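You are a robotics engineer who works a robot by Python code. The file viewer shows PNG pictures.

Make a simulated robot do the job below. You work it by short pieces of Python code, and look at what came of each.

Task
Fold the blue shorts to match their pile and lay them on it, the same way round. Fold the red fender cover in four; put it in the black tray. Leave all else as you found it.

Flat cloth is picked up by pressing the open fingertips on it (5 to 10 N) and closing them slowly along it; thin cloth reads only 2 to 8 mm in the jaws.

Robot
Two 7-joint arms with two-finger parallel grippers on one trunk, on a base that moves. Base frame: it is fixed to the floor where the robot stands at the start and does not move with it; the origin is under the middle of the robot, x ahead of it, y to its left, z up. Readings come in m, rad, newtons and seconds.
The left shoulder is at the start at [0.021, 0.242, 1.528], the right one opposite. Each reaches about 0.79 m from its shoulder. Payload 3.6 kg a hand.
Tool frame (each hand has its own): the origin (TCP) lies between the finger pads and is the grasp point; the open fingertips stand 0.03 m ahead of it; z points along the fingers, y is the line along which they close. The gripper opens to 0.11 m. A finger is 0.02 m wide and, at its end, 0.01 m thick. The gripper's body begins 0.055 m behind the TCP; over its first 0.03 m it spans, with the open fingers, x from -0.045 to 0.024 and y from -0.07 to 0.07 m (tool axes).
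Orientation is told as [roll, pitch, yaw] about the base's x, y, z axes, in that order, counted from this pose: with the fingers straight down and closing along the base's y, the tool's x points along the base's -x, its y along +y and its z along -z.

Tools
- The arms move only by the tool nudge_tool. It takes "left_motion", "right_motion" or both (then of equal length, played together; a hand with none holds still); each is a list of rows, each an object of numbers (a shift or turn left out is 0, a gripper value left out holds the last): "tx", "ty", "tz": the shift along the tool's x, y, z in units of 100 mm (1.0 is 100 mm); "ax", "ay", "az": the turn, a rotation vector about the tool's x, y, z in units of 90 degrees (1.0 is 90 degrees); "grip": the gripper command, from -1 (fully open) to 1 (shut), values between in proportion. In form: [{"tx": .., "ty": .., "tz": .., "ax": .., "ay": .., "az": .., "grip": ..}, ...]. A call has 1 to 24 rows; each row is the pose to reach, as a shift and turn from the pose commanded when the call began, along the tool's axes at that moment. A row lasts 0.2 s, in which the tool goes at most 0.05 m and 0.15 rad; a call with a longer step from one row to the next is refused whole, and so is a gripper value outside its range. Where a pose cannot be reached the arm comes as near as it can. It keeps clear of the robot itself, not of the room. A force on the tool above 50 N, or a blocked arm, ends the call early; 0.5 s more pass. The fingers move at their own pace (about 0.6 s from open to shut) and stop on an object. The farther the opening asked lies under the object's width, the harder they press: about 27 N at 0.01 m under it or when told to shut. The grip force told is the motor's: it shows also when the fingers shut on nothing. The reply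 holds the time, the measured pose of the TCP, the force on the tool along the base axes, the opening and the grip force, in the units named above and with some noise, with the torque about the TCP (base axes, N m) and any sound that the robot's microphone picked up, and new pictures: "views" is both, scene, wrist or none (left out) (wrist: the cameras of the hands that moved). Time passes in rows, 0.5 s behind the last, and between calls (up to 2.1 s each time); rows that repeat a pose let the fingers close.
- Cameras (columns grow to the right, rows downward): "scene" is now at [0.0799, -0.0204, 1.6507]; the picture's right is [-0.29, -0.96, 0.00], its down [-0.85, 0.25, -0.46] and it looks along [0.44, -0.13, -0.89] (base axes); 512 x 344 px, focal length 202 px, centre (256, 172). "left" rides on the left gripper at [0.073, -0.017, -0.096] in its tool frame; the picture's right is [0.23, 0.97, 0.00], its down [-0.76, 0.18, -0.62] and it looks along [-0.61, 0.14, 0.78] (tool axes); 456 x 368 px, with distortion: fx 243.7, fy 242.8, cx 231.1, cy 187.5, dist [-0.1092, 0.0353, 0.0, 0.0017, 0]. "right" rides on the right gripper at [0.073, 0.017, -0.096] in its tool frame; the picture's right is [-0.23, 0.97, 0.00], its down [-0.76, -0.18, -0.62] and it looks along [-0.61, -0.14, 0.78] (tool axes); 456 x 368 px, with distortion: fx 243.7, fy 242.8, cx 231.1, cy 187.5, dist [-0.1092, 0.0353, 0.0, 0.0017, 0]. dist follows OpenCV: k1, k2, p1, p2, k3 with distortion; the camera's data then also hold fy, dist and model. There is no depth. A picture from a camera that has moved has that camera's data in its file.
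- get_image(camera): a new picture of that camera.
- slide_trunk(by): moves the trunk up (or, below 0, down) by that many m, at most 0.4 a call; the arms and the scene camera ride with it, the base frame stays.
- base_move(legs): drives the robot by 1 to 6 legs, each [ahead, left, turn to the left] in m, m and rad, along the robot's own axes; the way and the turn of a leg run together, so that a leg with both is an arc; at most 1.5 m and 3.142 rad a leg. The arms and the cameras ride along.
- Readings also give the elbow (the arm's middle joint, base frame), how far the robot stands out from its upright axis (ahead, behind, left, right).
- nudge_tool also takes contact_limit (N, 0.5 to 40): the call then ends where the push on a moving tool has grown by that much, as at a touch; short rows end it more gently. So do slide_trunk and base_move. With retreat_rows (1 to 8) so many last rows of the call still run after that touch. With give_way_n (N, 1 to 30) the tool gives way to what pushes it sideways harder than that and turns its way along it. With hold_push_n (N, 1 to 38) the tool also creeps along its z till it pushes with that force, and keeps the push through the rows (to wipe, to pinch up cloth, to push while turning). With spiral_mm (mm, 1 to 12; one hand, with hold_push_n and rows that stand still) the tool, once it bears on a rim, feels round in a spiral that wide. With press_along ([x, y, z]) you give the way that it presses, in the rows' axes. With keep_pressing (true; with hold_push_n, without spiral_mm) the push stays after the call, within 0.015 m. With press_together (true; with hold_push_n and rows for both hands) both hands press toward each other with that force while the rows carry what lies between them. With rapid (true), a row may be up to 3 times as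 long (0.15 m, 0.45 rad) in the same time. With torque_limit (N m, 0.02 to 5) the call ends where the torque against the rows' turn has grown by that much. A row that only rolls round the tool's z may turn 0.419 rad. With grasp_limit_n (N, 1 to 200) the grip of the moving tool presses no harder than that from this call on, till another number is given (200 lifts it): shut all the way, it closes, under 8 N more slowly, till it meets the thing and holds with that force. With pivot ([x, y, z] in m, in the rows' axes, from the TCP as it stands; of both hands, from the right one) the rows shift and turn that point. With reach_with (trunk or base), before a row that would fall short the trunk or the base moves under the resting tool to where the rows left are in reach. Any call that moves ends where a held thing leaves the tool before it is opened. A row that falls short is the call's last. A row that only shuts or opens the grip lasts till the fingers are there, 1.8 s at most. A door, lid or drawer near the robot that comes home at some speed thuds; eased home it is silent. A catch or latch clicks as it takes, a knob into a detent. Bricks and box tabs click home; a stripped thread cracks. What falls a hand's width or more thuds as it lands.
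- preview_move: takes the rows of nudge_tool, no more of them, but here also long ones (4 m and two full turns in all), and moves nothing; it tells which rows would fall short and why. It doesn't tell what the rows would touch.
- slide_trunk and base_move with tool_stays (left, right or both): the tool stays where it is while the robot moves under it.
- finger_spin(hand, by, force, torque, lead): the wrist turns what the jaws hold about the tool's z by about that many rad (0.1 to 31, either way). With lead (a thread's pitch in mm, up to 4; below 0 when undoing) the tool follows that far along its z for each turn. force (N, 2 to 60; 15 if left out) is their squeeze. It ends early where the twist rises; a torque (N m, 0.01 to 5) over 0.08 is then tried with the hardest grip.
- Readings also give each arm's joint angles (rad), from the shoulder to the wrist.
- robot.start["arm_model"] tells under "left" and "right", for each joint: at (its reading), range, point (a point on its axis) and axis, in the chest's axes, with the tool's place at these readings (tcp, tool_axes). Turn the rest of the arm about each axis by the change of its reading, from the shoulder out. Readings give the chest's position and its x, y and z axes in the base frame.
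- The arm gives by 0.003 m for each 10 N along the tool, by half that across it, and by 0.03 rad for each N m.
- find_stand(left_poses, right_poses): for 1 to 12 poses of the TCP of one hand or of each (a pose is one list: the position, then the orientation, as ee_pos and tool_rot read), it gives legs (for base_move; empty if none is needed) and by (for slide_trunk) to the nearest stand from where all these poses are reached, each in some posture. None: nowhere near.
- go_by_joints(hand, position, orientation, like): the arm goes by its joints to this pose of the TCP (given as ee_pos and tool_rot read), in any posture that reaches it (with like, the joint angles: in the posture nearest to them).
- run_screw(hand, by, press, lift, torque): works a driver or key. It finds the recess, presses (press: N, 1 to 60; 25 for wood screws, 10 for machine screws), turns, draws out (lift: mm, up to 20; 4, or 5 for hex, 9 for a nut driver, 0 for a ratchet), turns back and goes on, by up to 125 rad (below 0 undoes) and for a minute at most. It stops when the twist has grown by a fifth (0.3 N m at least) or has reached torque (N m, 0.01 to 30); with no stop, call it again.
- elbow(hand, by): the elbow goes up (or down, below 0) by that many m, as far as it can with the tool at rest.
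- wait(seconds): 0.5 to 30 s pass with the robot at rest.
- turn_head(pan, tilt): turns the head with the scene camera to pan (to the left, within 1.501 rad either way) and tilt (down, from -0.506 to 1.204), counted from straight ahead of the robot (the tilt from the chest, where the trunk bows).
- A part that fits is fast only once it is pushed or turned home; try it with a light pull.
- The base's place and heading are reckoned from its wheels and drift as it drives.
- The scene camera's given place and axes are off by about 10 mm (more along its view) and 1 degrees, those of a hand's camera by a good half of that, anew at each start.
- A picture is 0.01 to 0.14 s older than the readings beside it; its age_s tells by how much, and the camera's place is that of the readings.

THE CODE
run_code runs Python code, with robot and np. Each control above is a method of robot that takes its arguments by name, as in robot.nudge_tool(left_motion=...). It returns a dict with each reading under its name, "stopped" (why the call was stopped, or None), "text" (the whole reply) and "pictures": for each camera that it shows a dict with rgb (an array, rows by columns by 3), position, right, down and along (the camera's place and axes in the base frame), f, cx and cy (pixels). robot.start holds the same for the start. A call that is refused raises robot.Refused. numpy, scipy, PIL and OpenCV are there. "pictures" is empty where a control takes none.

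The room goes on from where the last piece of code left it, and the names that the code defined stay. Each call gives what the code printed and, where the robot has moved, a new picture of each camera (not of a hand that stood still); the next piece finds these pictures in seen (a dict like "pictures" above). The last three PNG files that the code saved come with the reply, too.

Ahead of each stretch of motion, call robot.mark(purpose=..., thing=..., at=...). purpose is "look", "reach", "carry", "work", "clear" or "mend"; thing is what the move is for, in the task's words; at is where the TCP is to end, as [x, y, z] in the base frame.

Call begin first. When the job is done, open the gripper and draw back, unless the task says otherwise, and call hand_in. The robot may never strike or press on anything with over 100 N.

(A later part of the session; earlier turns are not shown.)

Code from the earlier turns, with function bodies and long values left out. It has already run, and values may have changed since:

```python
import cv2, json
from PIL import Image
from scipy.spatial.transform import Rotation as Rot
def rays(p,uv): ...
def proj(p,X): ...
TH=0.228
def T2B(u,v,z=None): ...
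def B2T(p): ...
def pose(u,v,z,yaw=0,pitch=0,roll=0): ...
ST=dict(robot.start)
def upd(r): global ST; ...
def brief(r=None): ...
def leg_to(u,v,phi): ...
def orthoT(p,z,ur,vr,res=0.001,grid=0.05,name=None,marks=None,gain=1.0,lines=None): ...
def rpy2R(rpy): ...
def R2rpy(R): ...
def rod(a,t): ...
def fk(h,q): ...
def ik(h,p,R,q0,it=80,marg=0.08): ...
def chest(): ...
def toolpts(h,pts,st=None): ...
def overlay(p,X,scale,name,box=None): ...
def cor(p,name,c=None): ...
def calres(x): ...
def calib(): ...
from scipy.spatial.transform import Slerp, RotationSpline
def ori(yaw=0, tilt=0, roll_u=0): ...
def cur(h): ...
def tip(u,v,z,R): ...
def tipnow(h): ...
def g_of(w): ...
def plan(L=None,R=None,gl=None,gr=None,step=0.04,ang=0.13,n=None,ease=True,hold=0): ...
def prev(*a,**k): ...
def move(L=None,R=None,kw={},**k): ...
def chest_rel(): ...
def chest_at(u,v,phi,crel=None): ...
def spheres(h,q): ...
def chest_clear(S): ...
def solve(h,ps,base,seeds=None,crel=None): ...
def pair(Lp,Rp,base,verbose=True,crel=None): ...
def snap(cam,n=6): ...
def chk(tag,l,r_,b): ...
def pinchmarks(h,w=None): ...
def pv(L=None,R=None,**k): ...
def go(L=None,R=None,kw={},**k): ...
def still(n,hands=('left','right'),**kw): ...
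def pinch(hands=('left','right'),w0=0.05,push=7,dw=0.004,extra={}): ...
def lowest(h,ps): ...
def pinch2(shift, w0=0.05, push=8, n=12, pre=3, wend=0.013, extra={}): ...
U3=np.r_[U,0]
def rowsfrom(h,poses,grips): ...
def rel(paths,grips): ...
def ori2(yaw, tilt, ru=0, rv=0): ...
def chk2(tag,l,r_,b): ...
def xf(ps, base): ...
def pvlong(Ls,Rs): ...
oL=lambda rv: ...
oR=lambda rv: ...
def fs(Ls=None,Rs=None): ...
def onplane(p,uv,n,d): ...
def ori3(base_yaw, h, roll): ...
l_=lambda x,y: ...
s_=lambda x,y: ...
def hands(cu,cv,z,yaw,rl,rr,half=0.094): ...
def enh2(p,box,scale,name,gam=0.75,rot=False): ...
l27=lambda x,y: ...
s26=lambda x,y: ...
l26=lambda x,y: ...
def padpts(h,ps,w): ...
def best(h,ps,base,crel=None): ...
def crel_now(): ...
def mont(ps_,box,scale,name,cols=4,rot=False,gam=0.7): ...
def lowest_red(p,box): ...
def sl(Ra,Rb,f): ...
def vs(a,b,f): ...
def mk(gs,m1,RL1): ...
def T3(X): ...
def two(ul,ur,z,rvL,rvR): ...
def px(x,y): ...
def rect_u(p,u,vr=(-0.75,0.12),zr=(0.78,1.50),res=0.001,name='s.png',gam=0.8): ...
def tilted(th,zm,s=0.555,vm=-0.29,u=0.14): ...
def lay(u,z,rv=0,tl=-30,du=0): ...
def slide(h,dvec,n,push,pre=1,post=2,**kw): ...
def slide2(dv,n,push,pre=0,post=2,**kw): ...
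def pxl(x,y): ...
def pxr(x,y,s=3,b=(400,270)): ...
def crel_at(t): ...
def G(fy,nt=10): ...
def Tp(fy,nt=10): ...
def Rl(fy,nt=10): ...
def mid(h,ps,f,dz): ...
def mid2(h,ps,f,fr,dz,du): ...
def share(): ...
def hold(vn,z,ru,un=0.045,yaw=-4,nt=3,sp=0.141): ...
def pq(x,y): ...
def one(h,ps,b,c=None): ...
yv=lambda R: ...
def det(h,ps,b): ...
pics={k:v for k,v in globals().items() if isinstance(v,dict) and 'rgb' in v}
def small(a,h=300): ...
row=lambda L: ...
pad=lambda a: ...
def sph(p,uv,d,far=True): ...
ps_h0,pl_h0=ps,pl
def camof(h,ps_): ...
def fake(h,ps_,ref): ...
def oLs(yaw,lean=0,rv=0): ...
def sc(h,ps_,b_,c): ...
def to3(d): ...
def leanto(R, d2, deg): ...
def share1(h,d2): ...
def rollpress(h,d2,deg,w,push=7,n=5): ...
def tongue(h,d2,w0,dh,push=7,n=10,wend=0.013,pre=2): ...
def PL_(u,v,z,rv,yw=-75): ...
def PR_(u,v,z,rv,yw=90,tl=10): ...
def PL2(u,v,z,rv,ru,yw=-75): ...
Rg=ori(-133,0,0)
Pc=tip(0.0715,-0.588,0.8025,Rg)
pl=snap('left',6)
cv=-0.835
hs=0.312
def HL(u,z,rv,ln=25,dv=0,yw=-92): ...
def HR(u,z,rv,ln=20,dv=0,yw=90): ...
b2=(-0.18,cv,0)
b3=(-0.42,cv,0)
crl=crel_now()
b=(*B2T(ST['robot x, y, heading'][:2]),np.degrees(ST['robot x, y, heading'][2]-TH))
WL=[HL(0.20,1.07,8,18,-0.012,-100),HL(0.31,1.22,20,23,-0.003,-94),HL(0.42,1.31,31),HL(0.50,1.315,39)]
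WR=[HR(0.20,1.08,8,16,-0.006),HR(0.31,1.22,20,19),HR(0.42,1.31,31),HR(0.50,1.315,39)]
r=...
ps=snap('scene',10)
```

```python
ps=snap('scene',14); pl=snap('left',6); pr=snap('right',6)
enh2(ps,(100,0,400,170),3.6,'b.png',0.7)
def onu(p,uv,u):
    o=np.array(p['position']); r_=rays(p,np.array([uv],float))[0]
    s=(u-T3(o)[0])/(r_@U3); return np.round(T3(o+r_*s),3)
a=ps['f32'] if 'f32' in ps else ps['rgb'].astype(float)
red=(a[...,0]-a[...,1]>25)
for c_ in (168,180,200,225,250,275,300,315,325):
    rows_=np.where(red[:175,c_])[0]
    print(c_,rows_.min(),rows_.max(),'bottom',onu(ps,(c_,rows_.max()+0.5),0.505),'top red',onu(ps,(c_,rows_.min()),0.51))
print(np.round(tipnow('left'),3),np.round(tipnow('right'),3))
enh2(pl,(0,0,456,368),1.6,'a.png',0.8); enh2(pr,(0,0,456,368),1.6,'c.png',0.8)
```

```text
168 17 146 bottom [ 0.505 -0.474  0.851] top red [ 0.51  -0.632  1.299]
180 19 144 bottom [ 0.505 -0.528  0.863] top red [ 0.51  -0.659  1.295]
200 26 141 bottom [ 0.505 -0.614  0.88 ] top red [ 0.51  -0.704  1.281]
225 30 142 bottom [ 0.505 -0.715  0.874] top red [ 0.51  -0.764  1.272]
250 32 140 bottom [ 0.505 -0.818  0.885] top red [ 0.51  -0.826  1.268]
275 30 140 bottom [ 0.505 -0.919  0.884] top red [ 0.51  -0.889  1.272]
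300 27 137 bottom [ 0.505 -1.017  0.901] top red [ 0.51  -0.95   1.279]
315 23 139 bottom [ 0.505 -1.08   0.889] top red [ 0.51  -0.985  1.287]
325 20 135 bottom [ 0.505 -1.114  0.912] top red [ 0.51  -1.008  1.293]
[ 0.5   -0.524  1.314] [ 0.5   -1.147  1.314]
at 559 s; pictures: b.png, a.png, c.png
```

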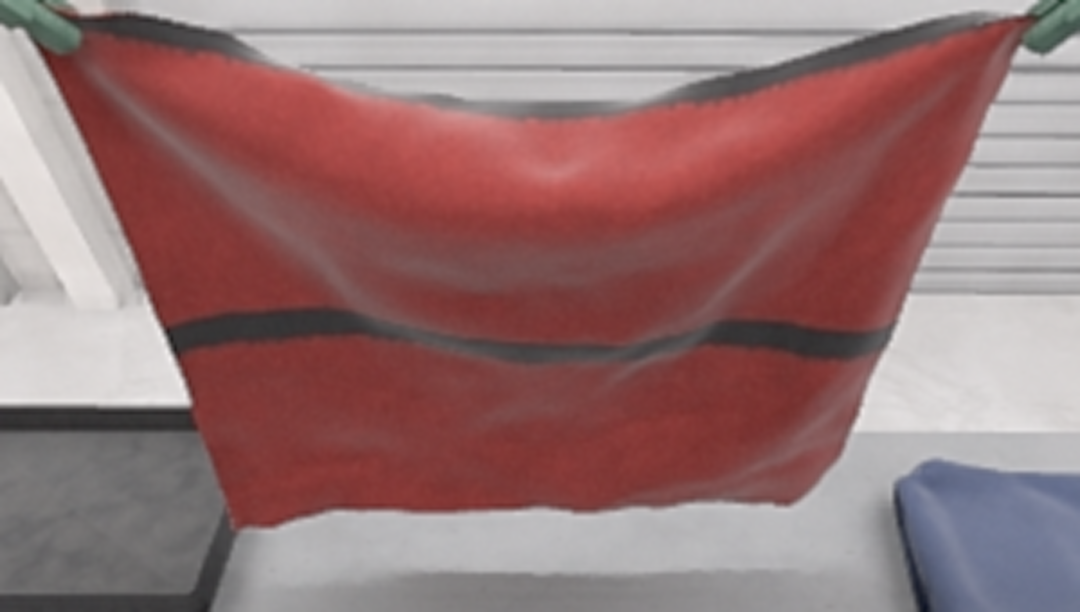

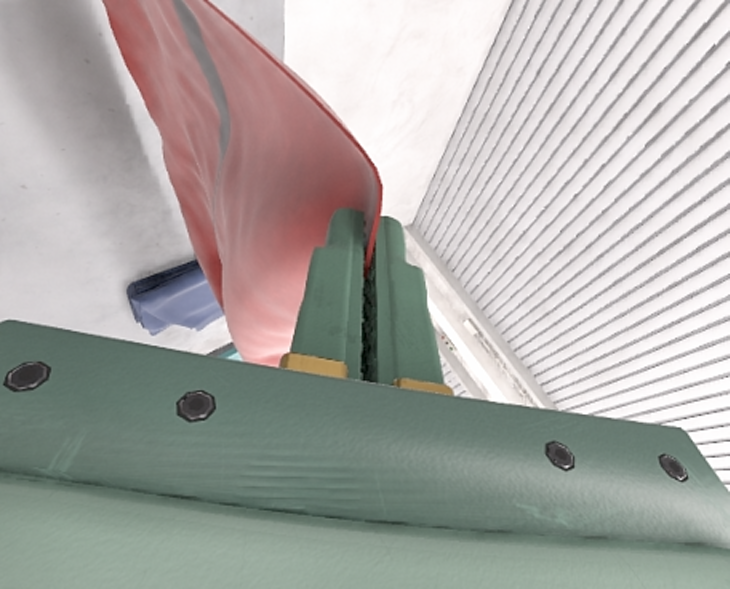

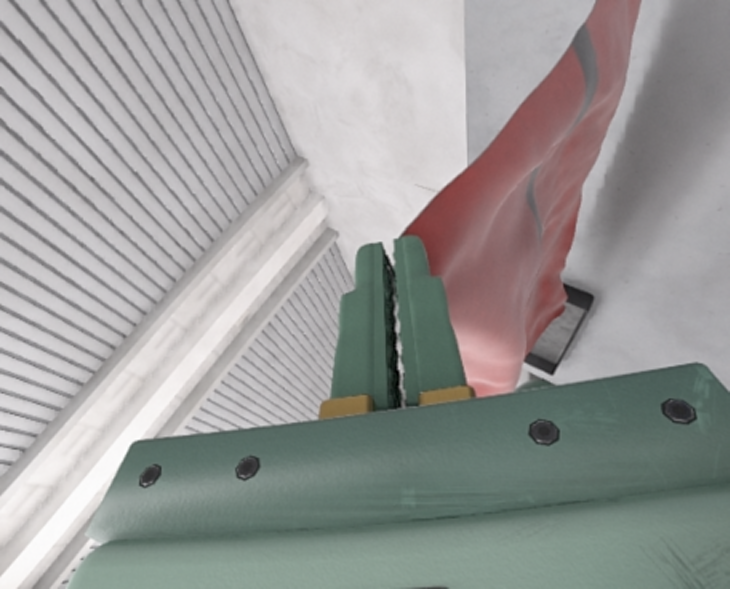

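```python
hs=0.320
path=[(0.505,1.272,37),(0.46,1.238,32),(0.36,1.195,22),(0.24,1.14,10)]
WL=[HL(*p_) for p_ in path]; WR=[HR(*p_) for p_ in path]
print([sc('left',w,b,crl) for w in WL],[sc('right',w,b,crl) for w in WR])
robot.mark(purpose='work',thing='red fender cover',at=[float(x) for x in WL[-1][0]])
r=go(WL,WR,step=0.02)
ps=snap('scene',8); pl=snap('left',4); pr=snap('right',4)
enh2(ps,(0,0,512,344),2,'b.png',0.75)
```

```text
[3.0, 3.3, 2.7, 1.9] [3.4, 3.5, 2.9, 1.7]
stopped: None | t 563.6 base [0.4173, -0.764, 0.231] T [-0.1748 -0.8386]
left T [ 0.2352 -0.5016] z 1.1667 rot [0.207, -0.426, -1.459] F [0.9, 0.0, 1.0] w 0.0021 gf 26.5 elb [-0.0568 -0.2973] 1.324
right T [ 0.2349 -1.1665] z 1.1683 rot [-0.187, -0.344, 1.864] F [0.1, 1.0, -0.7] w 0.0027 gf 26.7 elb [-0.0427 -1.3733] 1.288
["left joints allow a turn about the tool's z of: [2.269, -3.665]", "right joints allow a turn about the tool's z of: [3.491, -3.142]"]
at 564 s; pictures: scene, right, left, b.png
```

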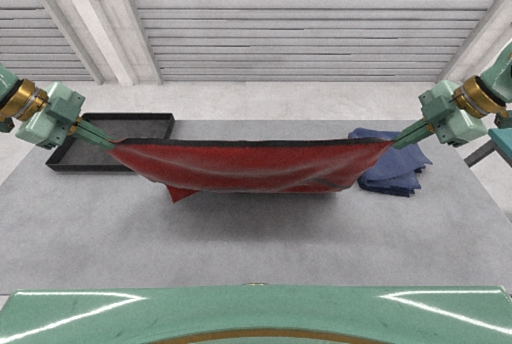

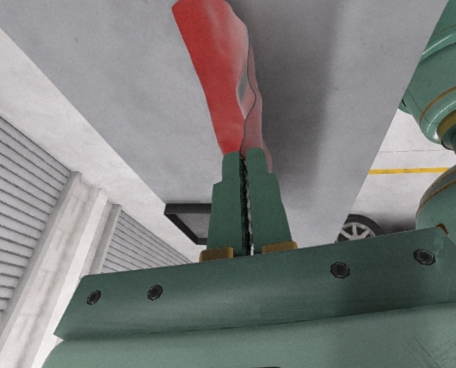

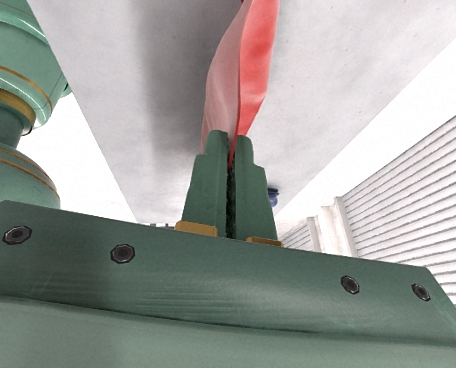

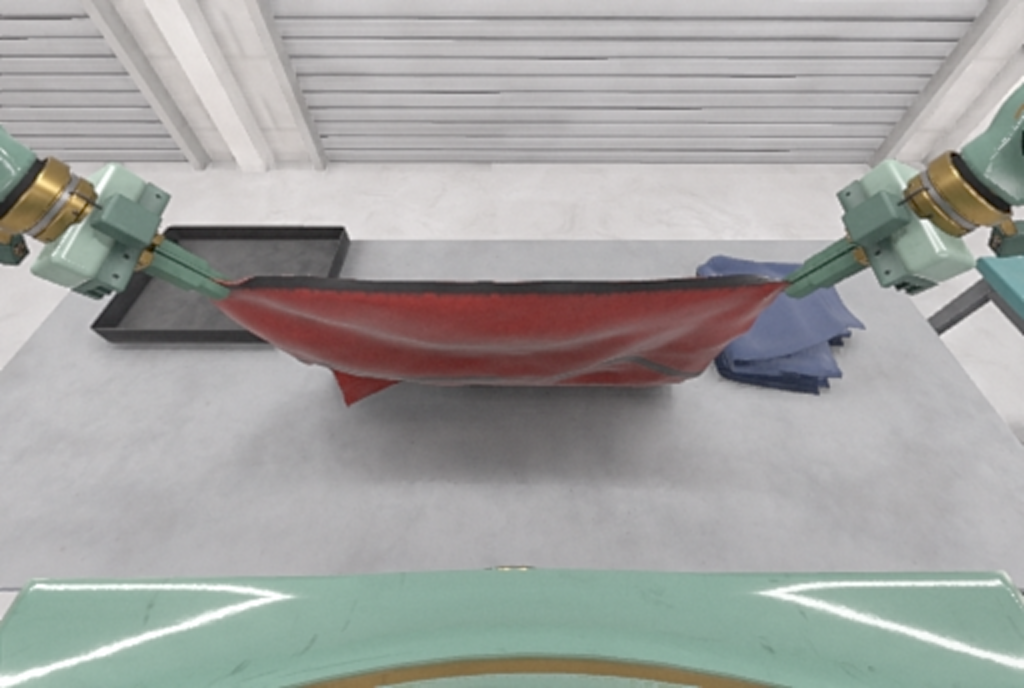

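```python
for du,z,rvs in((0.545,1.06,(0,10,20)),(0.62,1.04,(10,20,30)),(0.68,1.02,(20,30,40)),(0.55,0.99,(10,20,30)),(0.45,0.90,(10,20,30)),(0.36,0.815,(0,15,30,45)),(0.42,0.815,(15,30,45)),(0.48,0.815,(15,30,45))):
    bb=(-0.3,cv,0); print(du,z,[(rv,sc('left',HL(-0.3+du,z,rv),bb,crl),sc('right',HR(-0.3+du,z,rv),bb,crl)) for rv in rvs])
print(ST['stands out'])
```

```text
0.545 1.06 [(0, 2.5, 2.7), (10, 3.1, 3.1), (20, 3.4, 3.3)]
0.62 1.04 [(10, 2.0, 2.4), (20, 3.1, 3.4), (30, 3.8, 3.9)]
0.68 1.02 [(20, None, None), (30, 1.7, 2.2), (40, 2.6, 3.0)]
0.55 0.99 [(10, 3.4, 3.7), (20, 3.7, 3.7), (30, 3.5, 3.3)]
0.45 0.9 [(10, 3.5, 3.3), (20, 3.2, 2.9), (30, 2.9, 2.7)]
0.36 0.815 [(0, 2.8, 3.0), (15, 2.7, 2.9), (30, 2.4, 2.5), (45, 1.9, 2.0)]
0.42 0.815 [(15, 2.7, 2.9), (30, 2.1, 2.5), (45, 1.9, 2.0)]
0.48 0.815 [(15, 2.7, 2.9), (30, 2.4, 2.5), (45, 1.9, 2.0)]
[0.46, 0.33, 0.61, 0.61]
at 564 s; pictures: none, as the robot has not moved
```

```python
for du,z,rvs in((0.38,1.275,(0,10,20)),(0.42,1.275,(5,15,25)),(0.46,1.275,(10,20,30)),(0.40,1.12,(0,10))):
    bb=(-0.3,cv,0); print(du,z,[(rv,sc('left',HL(-0.3+du,z,rv),bb,crl),sc('right',HR(-0.3+du,z,rv),bb,crl)) for rv in rvs])
# which stored pictures show the floor behind?
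pts=np.array([T2B(u,v,0) for u in(-0.6,-0.75,-0.9) for v in(-0.55,-0.84,-1.12)])
allp=dict(pics); allp['pl_h0']=pl_h0
res_=[]
for k,p in allp.items():
    d=(pts-np.array(p['position']))@np.array(p['along']); uv=proj(p,pts); H_,W_=np.array(p['rgb']).shape[:2]
    lim=215 if W_==456 else H_
    ok=(d>0.3)&(uv[:,0]>0)&(uv[:,0]<W_)&(uv[:,1]>0)&(uv[:,1]<lim)
    if ok.sum()>=3 and W_==456: res_.append((int(ok.sum()),k))
print(sorted(res_)[::-1])
ims=[]
for n_k,k in sorted(res_)[::-1][:4]:
    im=np.ascontiguousarray(np.array(allp[k]['rgb']).astype(np.uint8))
    for q in proj(allp[k],pts): cv2.circle(im,(int(q[0]),int(q[1])),3,(255,0,255),1)
    ims.append(im)
if ims: Image.fromarray(np.hstack(ims)).save('a.png')
```

```text
0.38 1.275 [(0, 0.3, 0.3), (10, 0.8, 0.9), (20, 1.3, 1.2)]
0.42 1.275 [(5, 0.7, 0.8), (15, 1.2, 1.4), (25, 1.6, 1.5)]
0.46 1.275 [(10, 1.1, 1.2), (20, 1.6, 1.8), (30, 1.8, 1.7)]
0.4 1.12 [(0, 1.8, 1.9), (10, 1.7, 1.6)]
[(4, 'L27'), (3, 'L4')]
at 564 s; pictures: a.png
```

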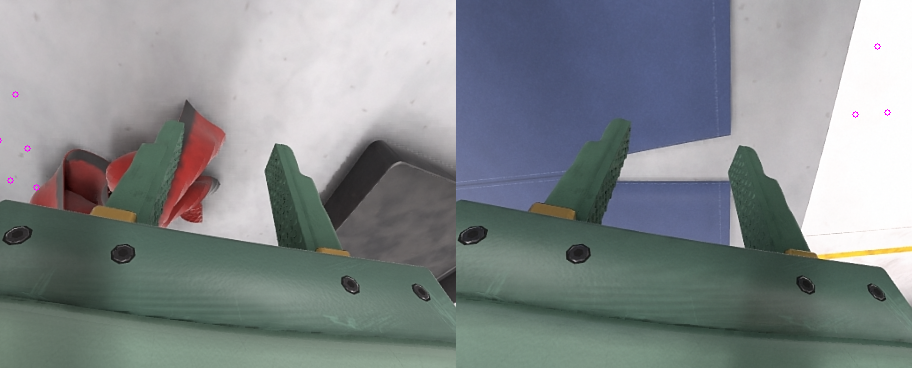

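```python
robot.mark(purpose='mend',thing='red fender cover',at=[float(x) for x in HL(-0.11,1.265,15)[0]])
r=go([HL(0.235,1.265,15)],[HR(0.235,1.265,15)],step=0.03)
r=upd(robot.base_move(legs=[leg_to(-0.515,cv,0.0)])); brief(r)
print([l for l in r['text'].split('\n') if 'bump' in l or 'crawl' in l or 'sound' in l or 'slow' in l])
b=(*B2T(ST['robot x, y, heading'][:2]),np.degrees(ST['robot x, y, heading'][2]-TH)); print(b,np.round(tipnow('left'),3),np.round(tipnow('right'),3))
ps=snap('scene',8); enh2(ps,(0,0,512,344),2,'b.png',0.75)
```

```text
stopped: None | t 565.9 base [0.4173, -0.764, 0.231] T [-0.1748 -0.8386]
left T [ 0.2276 -0.5024] z 1.2912 rot [0.302, -0.409, -1.501] F [1.0, 0.1, 0.9] w 0.0021 gf 26.9 elb [-0.0538 -0.2968] 1.3481
right T [ 0.2276 -1.1648] z 1.2927 rot [-0.272, -0.333, 1.888] F [-0.1, 1.1, -1.0] w 0.0027 gf 27.0 elb [-0.0258 -1.3721] 1.3248
["left joints allow a turn about the tool's z of: [3.316, -3.491]", "right joints allow a turn about the tool's z of: [3.316, -3.316]"]
stopped: None | t 568.9 base [0.0845, -0.8402, 0.235] T [-0.5163 -0.8376]
left T [-0.1186 -0.5003] z 1.2914 rot [0.302, -0.409, -1.496] F [0.7, -0.2, 0.7] w 0.0021 gf 26.8 elb [-0.4027 -0.297 ] 1.3479
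right T [-0.1147 -1.1626] z 1.2924 rot [-0.276, -0.334, 1.897] F [0.1, 1.0, -0.9] w 0.0027 gf 27.0 elb [-0.3688 -1.3724] 1.3249
[]
(np.float64(-0.5162596619051095), np.float64(-0.8375554748096826), np.float64(0.40107045659157503)) [-0.112 -0.513  1.265] [-0.108 -1.152  1.265]
at 571 s; pictures: scene, right, left, b.png
```

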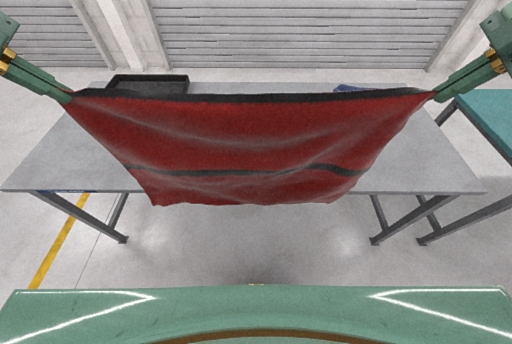

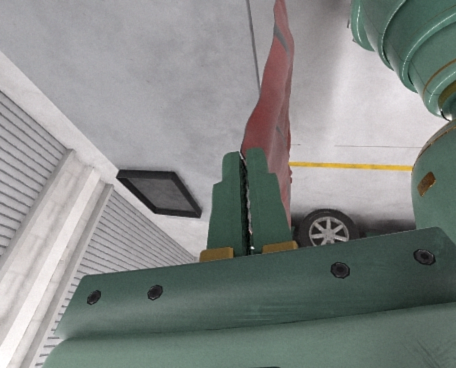

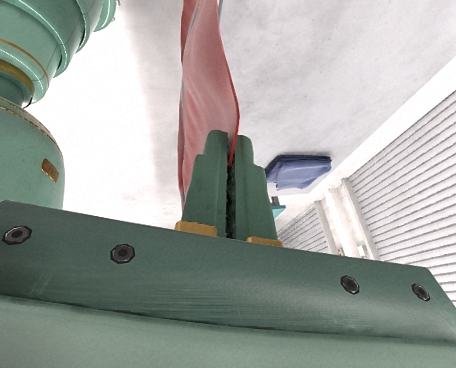

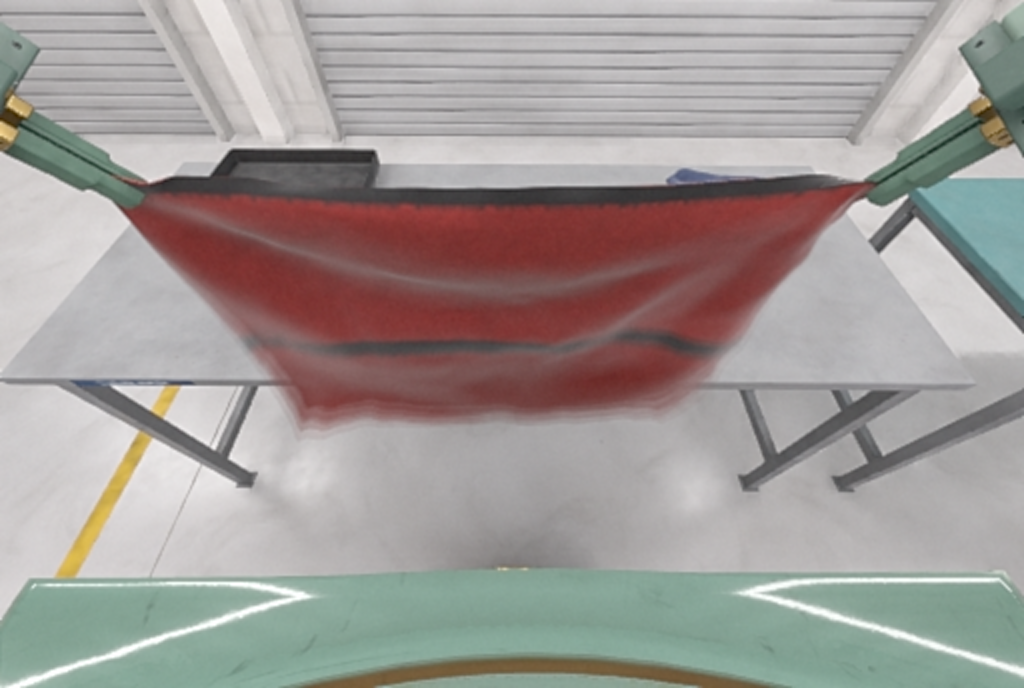

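```python
path=[(-0.11,1.18,10),(-0.09,1.09,8),(-0.03,1.04,10),(0.03,1.025,15)]
WL=[HL(*p_) for p_ in path]; WR=[HR(*p_) for p_ in path]
print([sc('left',w,b,crl) for w in WL],[sc('right',w,b,crl) for w in WR])
robot.mark(purpose='work',thing='red fender cover',at=[float(x) for x in HL(0.30,1.02,20)[0]])
r=go(WL,WR,step=0.028)
if r is not None and r['stopped'] is None:
    r=upd(robot.base_move(legs=[leg_to(-0.31,cv,0.0)])); brief(r)
b=(*B2T(ST['robot x, y, heading'][:2]),np.degrees(ST['robot x, y, heading'][2]-TH)); print(b,np.round(tipnow('left'),3),np.round(tipnow('right'),3))
ps=snap('scene',8); enh2(ps,(0,0,512,344),2,'b.png',0.75)
```

```text
[1.8, 2.2, 3.0, 3.4] [1.6, 2.0, 2.9, 3.7]
stopped: None | t 574.8 base [0.0845, -0.8402, 0.235] T [-0.5163 -0.8376]
left T [ 0.0223 -0.503 ] z 1.0510 rot [0.302, -0.405, -1.499] F [0.8, -0.1, 1.1] w 0.0021 gf 26.8 elb [-0.3038 -0.3621] 1.2529
right T [ 0.0219 -1.1648] z 1.0522 rot [-0.276, -0.337, 1.895] F [-0.4, 0.4, -1.0] w 0.0027 gf 27.2 elb [-0.3048 -1.2998] 1.2118
["left joints allow a turn about the tool's z of: [1.92, -4.538]", "right joints allow a turn about the tool's z of: [3.84, -2.094]"]
stopped: None | t 577.8 base [0.2819, -0.7944, 0.224] T [-0.3136 -0.8376]
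left T [ 0.2338 -0.5049] z 1.0507 rot [0.3, -0.406, -1.508] F [0.7, -0.1, 0.7] w 0.0021 gf 26.8 elb [-0.0912 -0.3611] 1.2531
right T [ 0.2275 -1.1667] z 1.0519 rot [-0.274, -0.337, 1.887] F [-0.3, 0.6, -1.1] w 0.0027 gf 27.1 elb [-0.1014 -1.2992] 1.212
(np.float64(-0.31361613255527165), np.float64(-0.8375590302828854), np.float64(-0.2291831180523295)) [ 0.241 -0.518  1.024] [ 0.235 -1.156  1.025]
at 580 s; pictures: scene, right, left, b.png
```

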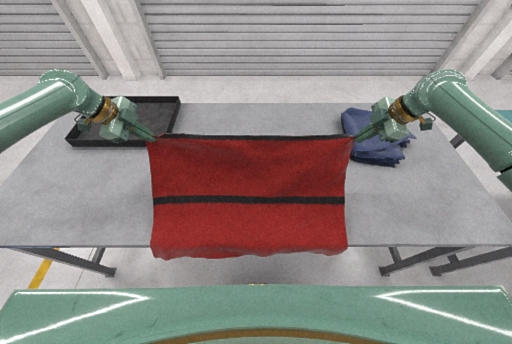

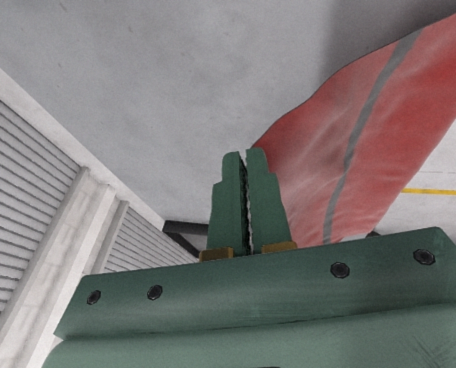

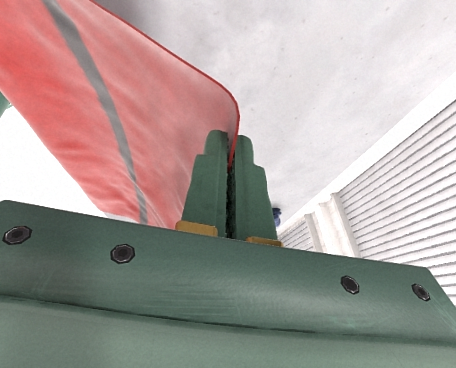

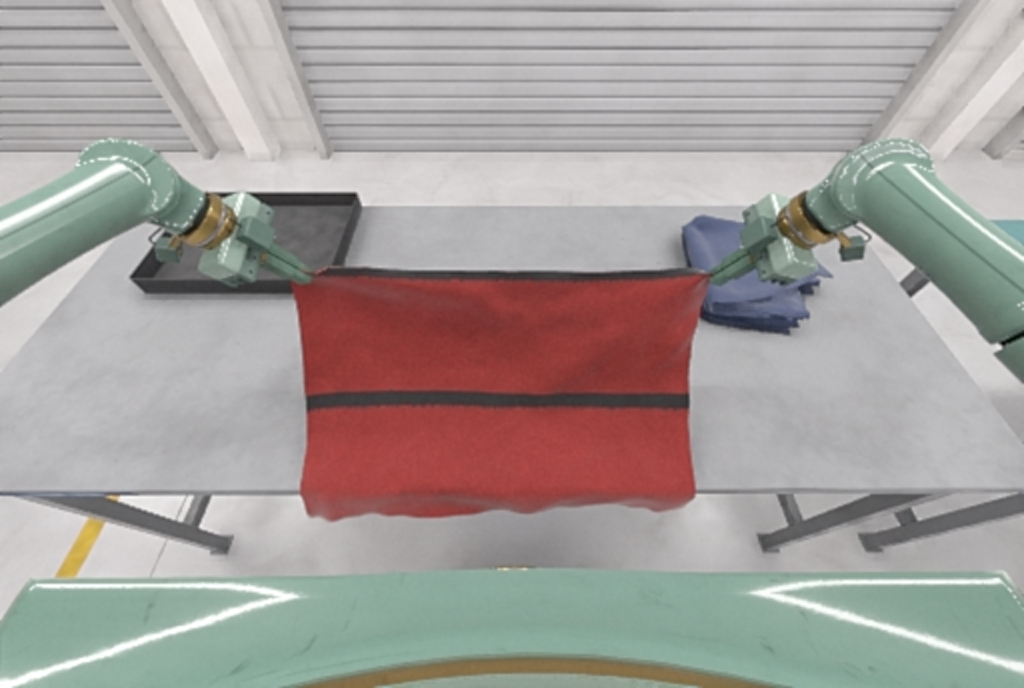

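```python
path=[(0.30,1.015,27),(0.355,1.0,38)]
WL=[HL(*p_,dv=0.0) for p_ in path]; WR=[HR(*p_,dv=0.0) for p_ in path]
print([sc('left',w,b,crl) for w in WL],[sc('right',w,b,crl) for w in WR])
robot.mark(purpose='work',thing='red fender cover',at=[float(x) for x in WL[-1][0]])
if all(sc('left',w,b,crl) for w in WL): r=go(WL,WR,step=0.02)
ps=snap('scene',10); enh2(ps,(110,100,400,280),3.7,'b.png',0.75)
orthoT(ps,0.801,(-0.08,0.40),(-1.25,-0.42),res=0.0007,grid=0.05,name='c.png',gain=1.2)
```

```text
[3.6, 2.7] [3.8, 3.0]
stopped: None | t 581.6 base [0.2816, -0.7945, 0.224] T [-0.3139 -0.8376]
left T [ 0.3372 -0.5024] z 1.0217 rot [0.721, -0.319, -1.648] F [0.8, 0.5, 2.3] w 0.0021 gf 27.3 elb [-0.0539 -0.422 ] 1.213
right T [ 0.3365 -1.1657] z 1.0224 rot [-0.691, -0.278, 2.015] F [0.3, 0.9, -1.1] w 0.0027 gf 26.8 elb [-0.0626 -1.2382] 1.184
["left joints allow a turn about the tool's z of: [1.222, -5.061]", "right joints allow a turn about the tool's z of: [4.363, -1.571]"]
at 583 s; pictures: scene, right, left, b.png, c.png
```

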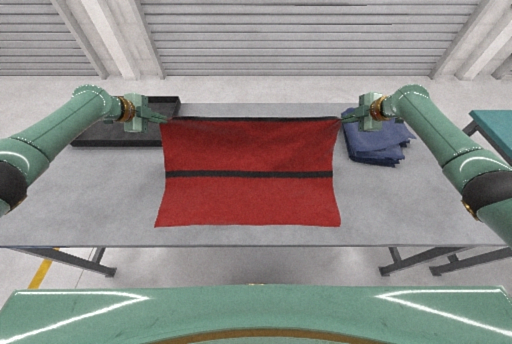

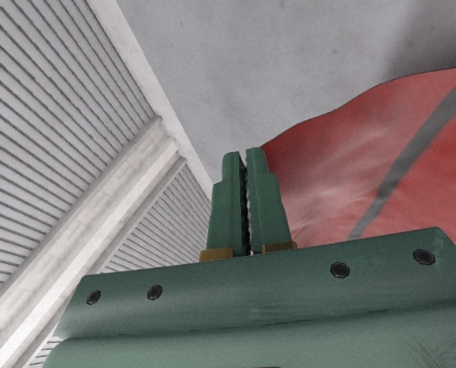

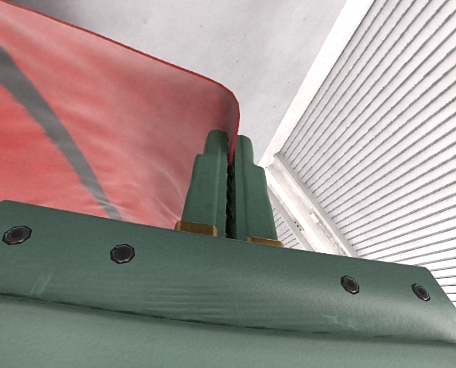

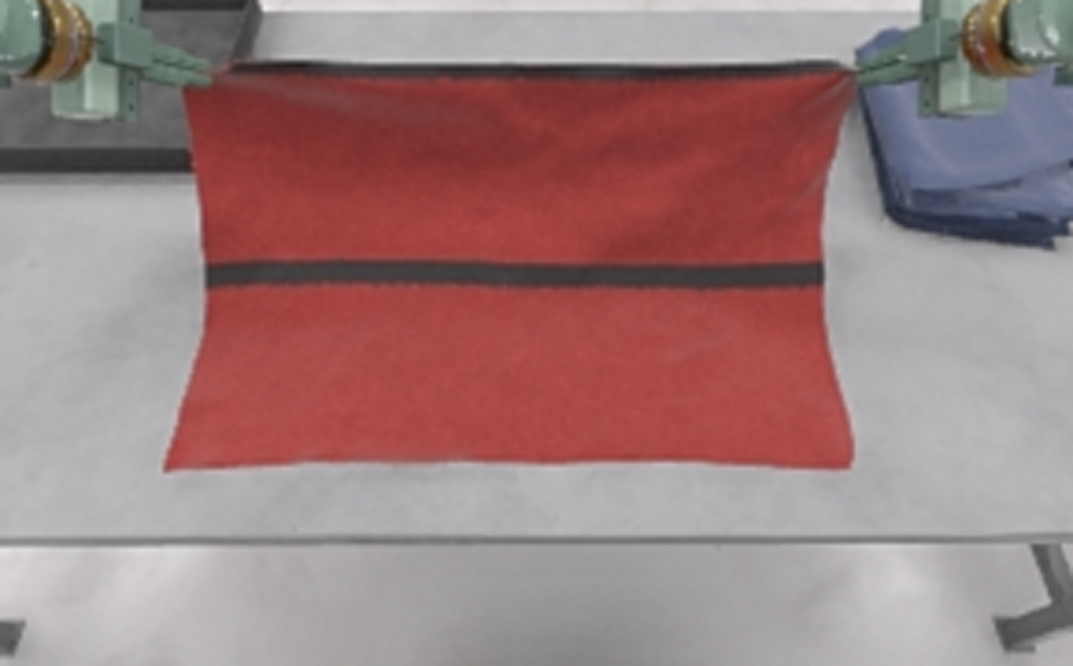

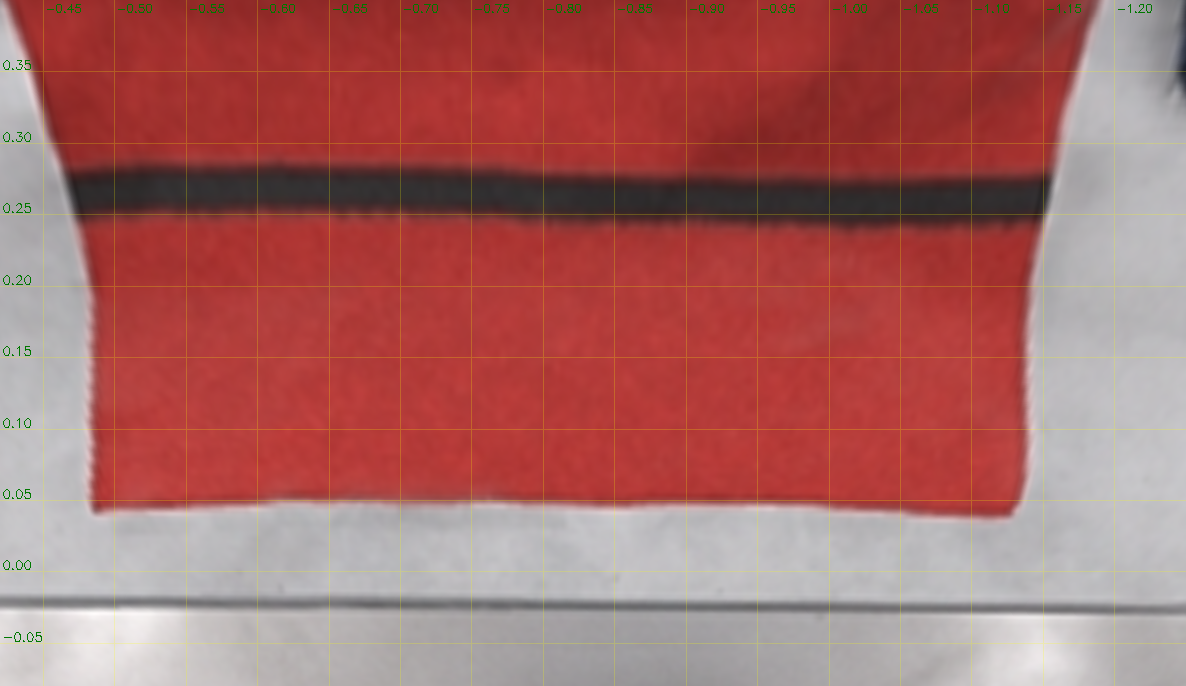

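```python
dL=np.array([0.707,-0.707])
RLend=leanto(ori(-128,0,0),dL,35); RRend=ori2(90,0,20,28)
RL0=cur('left')[1]; RR0=cur('right')[1]
def slerp(A,B,f): return Slerp([0,1],Rot.from_matrix([A,B]))(f).as_matrix()
arc=[(0.29,0.995,0.15),(0.20,0.985,0.4),(0.13,0.945,0.7),(0.088,0.89,0.9),(0.068,0.84,1.0)]
WL=[tip(u+0.001,-0.515+0.012*f,z,slerp(RL0,RLend,f)) for u,z,f in arc]
WR=[tip(u-0.001,-1.155+0.016*f,z,slerp(RR0,RRend,f)) for u,z,f in arc]
print([sc('left',w,b,crl) for w in WL],[sc('right',w,b,crl) for w in WR])
robot.mark(purpose='work',thing='red fender cover',at=[float(x) for x in tip(0.065,-0.504,0.81,RLend)[0]])
r=go(WL,WR,step=0.025)
ps=snap('scene',10); pl=snap('left',5); pr=snap('right',5)
orthoT(ps,0.803,(-0.08,0.40),(-1.25,-0.42),res=0.0007,grid=0.05,name='c.png',gain=1.2)
enh2(pl,(0,0,456,300),2,'a.png',0.8); enh2(pr,(0,0,456,300),2,'b.png',0.7)
```

```text
[3.7, 3.0, 2.5, 2.6, 2.5] [3.9, 2.6, 2.1, 2.2, 2.6]
stopped: None | t 586.9 base [0.2816, -0.7945, 0.224] T [-0.3139 -0.8376]
left T [ 0.0567 -0.4901] z 0.8647 rot [0.604, -0.07, -2.03] F [0.8, 0.5, 1.7] w 0.0021 gf 26.6 elb [-0.2168 -0.3187] 1.212
right T [ 0.0552 -1.1498] z 0.8633 rot [-0.523, -0.302, 1.977] F [0.1, 0.5, -0.7] w 0.0027 gf 26.5 elb [-0.2537 -1.3316] 1.1621
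["left joints allow a turn about the tool's z of: [1.047, -4.887]", "right joints allow a turn about the tool's z of: [4.712, -4.189]"]
at 587 s; pictures: scene, right, left, c.png, a.png, b.png
```

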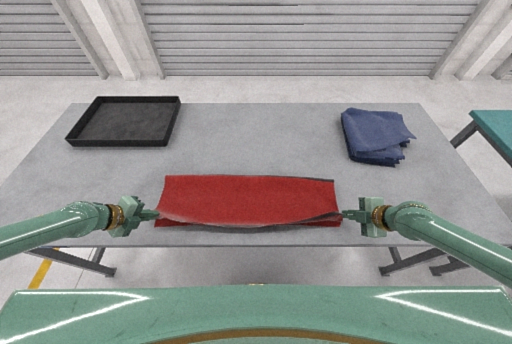

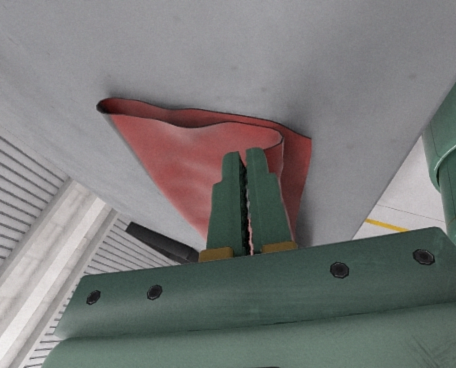

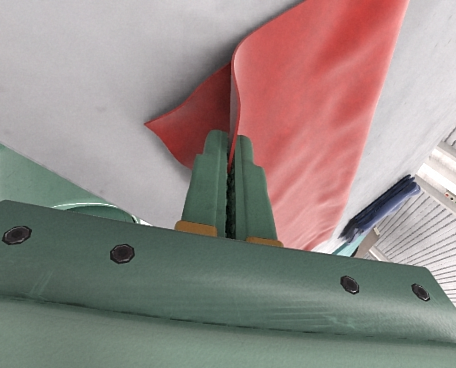

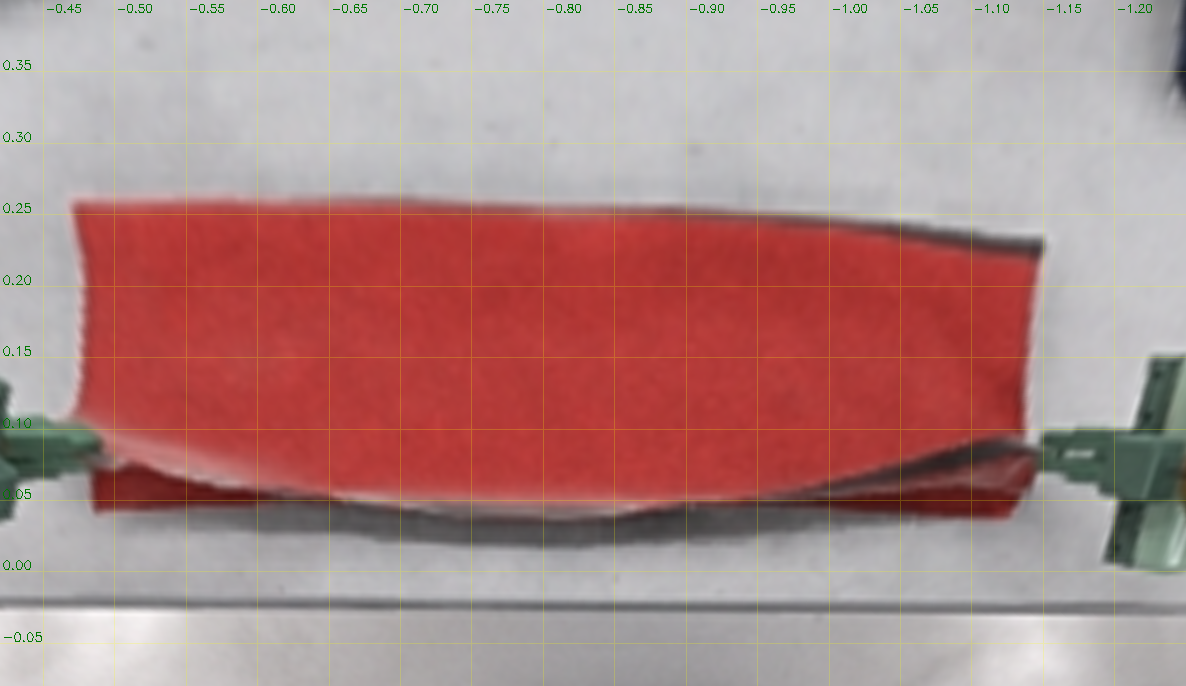

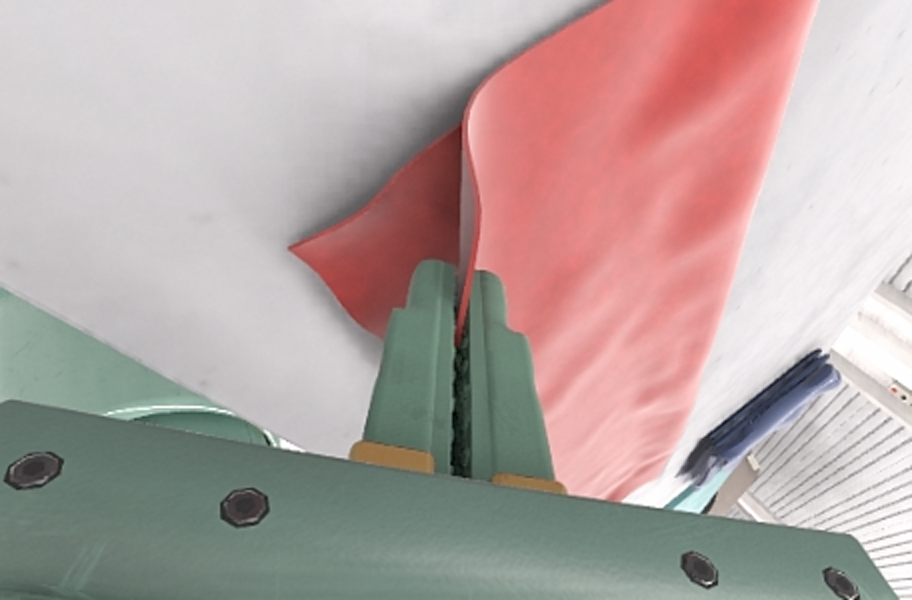

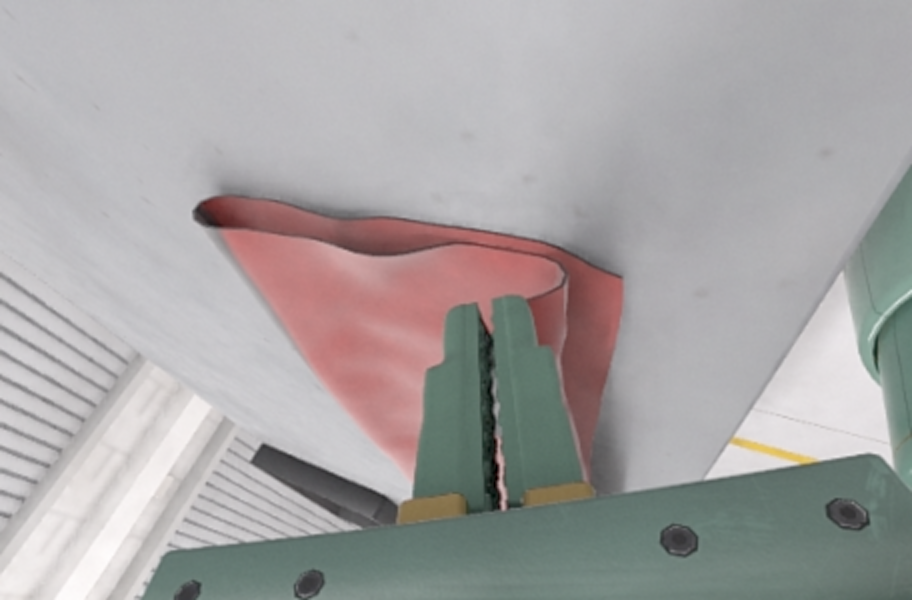

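```python
for bu in(-0.25,-0.22):
    bb=(bu,cv,0)
    print(bu,[((u,z),[(rv,sc('left',HL(u,z,rv,dv=0.012),bb,crl),sc('right',HR(u,z,rv,dv=0.012),bb,crl)) for rv in(35,45,55)]) for u,z in((0.42,0.96),(0.42,0.905))])
    print('  end',sc('left',tip(0.066,-0.504,0.81,RLend),bb,crl),sc('right',tip(0.064,-1.138,0.81,RRend),bb,crl),'arc',[(sc('left',tip(u,-0.51,z,slerp(RL0,RLend,f)),bb,crl),sc('right',tip(u,-1.145,z,slerp(RR0,RRend,f)),bb,crl)) for u,z,f in arc])
print(det('left',tip(0.066,-0.504,0.81,RLend),(-0.24,cv,0)))
```

```text
-0.25 [((0.42, 0.96), [(35, 1.5, 2.4), (45, 2.3, 2.9), (55, 2.5, 2.6)]), ((0.42, 0.905), [(35, None, 0.9), (45, None, 1.9), (55, 0.5, 2.2)])]
  end 2.4 2.4 arc [(3.2, 2.9), (2.2, 1.9), (1.8, 1.5), (2.0, 1.7), (2.4, 2.1)]
-0.22 [((0.42, 0.96), [(35, 2.7, 3.3), (45, 2.9, 3.7), (55, 3.1, 2.8)]), ((0.42, 0.905), [(35, 1.7, 2.5), (45, 2.2, 2.9), (55, 2.3, 3.0)])]
  end 2.4 2.2 arc [(2.8, 2.5), (1.8, 1.5), (1.5, 1.2), (1.7, 1.5), (2.2, 1.9)]
(np.float64(0.188), np.float64(0.81), np.float64(0.147))
at 587 s; pictures: none, as the robot has not moved
```

```python
robot.mark(purpose='mend',thing='red fender cover',at=[float(x) for x in HL(0.42,0.915,45,dv=0.012)[0]])
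pp=[(0.088,0.89,0.9),(0.135,0.95,0.7)]
r=go([tip(u,-0.503,z,slerp(RL0,RLend,f)) for u,z,f in pp],[tip(u,-1.139,z,slerp(RR0,RRend,f)) for u,z,f in pp],step=0.03)
r=upd(robot.base_move(legs=[leg_to(-0.22,cv,0.0)])); brief(r)
b=(*B2T(ST['robot x, y, heading'][:2]),np.degrees(ST['robot x, y, heading'][2]-TH)); print(b,np.round(tipnow('left'),3),np.round(tipnow('right'),3))
path=[(0.33,0.975,35),(0.405,0.955,42),(0.425,0.915,46)]
WL=[HL(*p_,dv=0.012) for p_ in path]; WR=[HR(*p_,dv=0.014) for p_ in path]
print([sc('left',w,b,crl) for w in WL],[sc('right',w,b,crl) for w in WR])
if all(sc('left',w,b,crl) for w in WL): r=go(WL,WR,step=0.025)
ps=snap('scene',10)
orthoT(ps,0.802,(-0.08,0.40),(-1.25,-0.42),res=0.0007,grid=0.05,name='c.png',gain=1.2)
```

```text
stopped: None | t 589.1 base [0.2816, -0.7945, 0.224] T [-0.3139 -0.8376]
left T [ 0.1212 -0.4904] z 0.9738 rot [0.654, -0.134, -1.918] F [0.8, 0.9, 1.6] w 0.0021 gf 26.5 elb [-0.2049 -0.3071] 1.249
right T [ 0.1211 -1.1495] z 0.9741 rot [-0.564, -0.299, 1.978] F [0.3, 0.7, -0.9] w 0.0027 gf 27.2 elb [-0.2198 -1.3454] 1.1929
["left joints allow a turn about the tool's z of: [1.396, -4.538]", "right joints allow a turn about the tool's z of: [4.014, -2.269]"]
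stopped: None | t 591.1 base [0.3733, -0.7693, 0.227] T [-0.2189 -0.8338]
left T [ 0.2158 -0.4867] z 0.9737 rot [0.653, -0.134, -1.917] F [0.9, 0.8, 2.3] w 0.0021 gf 27.4 elb [-0.1107 -0.3041] 1.249
right T [ 0.2167 -1.1455] z 0.9745 rot [-0.562, -0.299, 1.978] F [0.0, 0.4, -1.0] w 0.0027 gf 26.9 elb [-0.1249 -1.343 ] 1.1931
(np.float64(-0.21890818139859716), np.float64(-0.8337677260607246), np.float64(-0.05729577951308237)) [ 0.229 -0.499  0.95 ] [ 0.231 -1.135  0.95 ]
[3.5, 3.2, 2.2] [3.2, 3.8, 3.0]
stopped: None | t 594.7 base [0.3733, -0.7693, 0.227] T [-0.2189 -0.8338]
left T [ 0.4056 -0.4911] z 0.9341 rot [0.857, -0.271, -1.686] F [1.4, 1.0, 2.7] w 0.0021 gf 27.2 elb [ 0.0118 -0.4353] 1.1599
right T [ 0.4039 -1.1513] z 0.9346 rot [-0.838, -0.239, 2.056] F [0.5, 0.6, -1.2] w 0.0027 gf 26.5 elb [-0.0031 -1.2254] 1.139
["left joints allow a turn about the tool's z of: [0.873, -5.585]", "right joints allow a turn about the tool's z of: [4.887, -1.222]"]
at 595 s; pictures: scene, right, left, c.png
```

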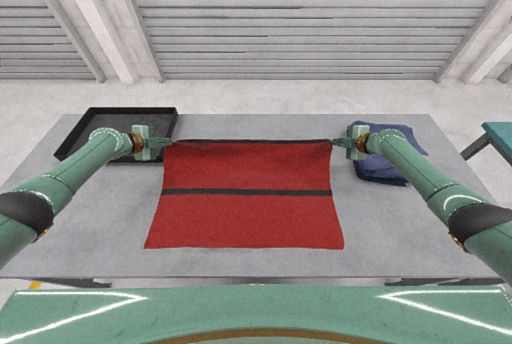

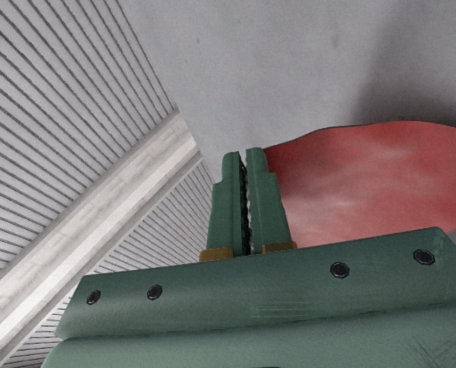

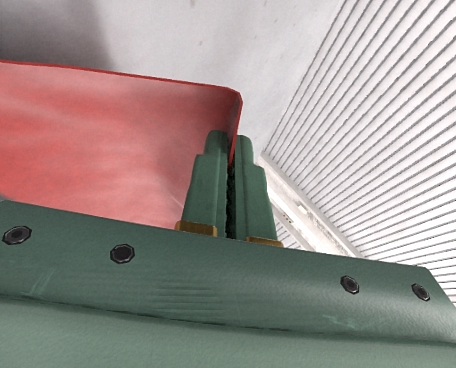

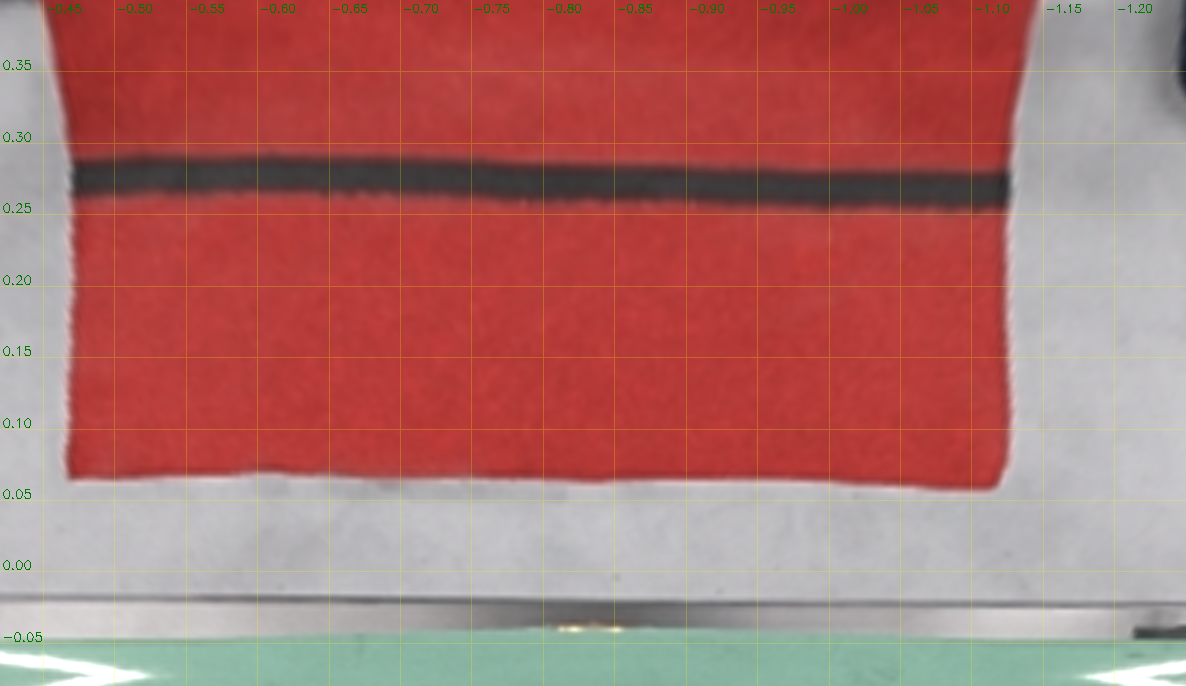

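```python
RL0=cur('left')[1]; RR0=cur('right')[1]
arc=[(0.365,0.955,0.15),(0.275,0.98,0.4),(0.19,0.96,0.7),(0.135,0.905,0.9),(0.108,0.84,1.0)]
WL=[tip(u+0.002,-0.503+0.014*f,z,slerp(RL0,RLend,f)) for u,z,f in arc]
WR=[tip(u-0.002,-1.141+0.014*f,z,slerp(RR0,RRend,f)) for u,z,f in arc]
print([sc('left',w,b,crl) for w in WL],[sc('right',w,b,crl) for w in WR])
robot.mark(purpose='work',thing='red fender cover',at=[float(x) for x in tip(0.088,-0.489,0.81,RLend)[0]])
r=go(WL,WR,step=0.025)
ps=snap('scene',10); pl=snap('left',5); pr=snap('right',5)
orthoT(ps,0.803,(-0.08,0.40),(-1.25,-0.42),res=0.0007,grid=0.05,name='c.png',gain=1.2)
enh2(pl,(0,0,456,300),2,'a.png',0.8); enh2(pr,(0,0,456,300),2,'b.png',0.7)
```

```text
[3.1, 2.7, 2.1, 2.1, 2.5] [3.6, 2.2, 1.5, 1.6, 2.1]
stopped: None | t 599.4 base [0.3733, -0.7693, 0.227] T [-0.2189 -0.8338]
left T [ 0.0968 -0.4753] z 0.8643 rot [0.611, -0.066, -2.033] F [0.3, 0.8, 1.7] w 0.0021 gf 27.0 elb [-0.1491 -0.3015] 1.2351
right T [ 0.0924 -1.1373] z 0.8665 rot [-0.515, -0.309, 1.966] F [0.2, 0.4, -0.5] w 0.0027 gf 26.9 elb [-0.1969 -1.3387] 1.176
["left joints allow a turn about the tool's z of: [4.189, -4.887]", "right joints allow a turn about the tool's z of: [4.538, -4.014]"]
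at 599 s; pictures: scene, right, left, c.png, a.png, b.png
```

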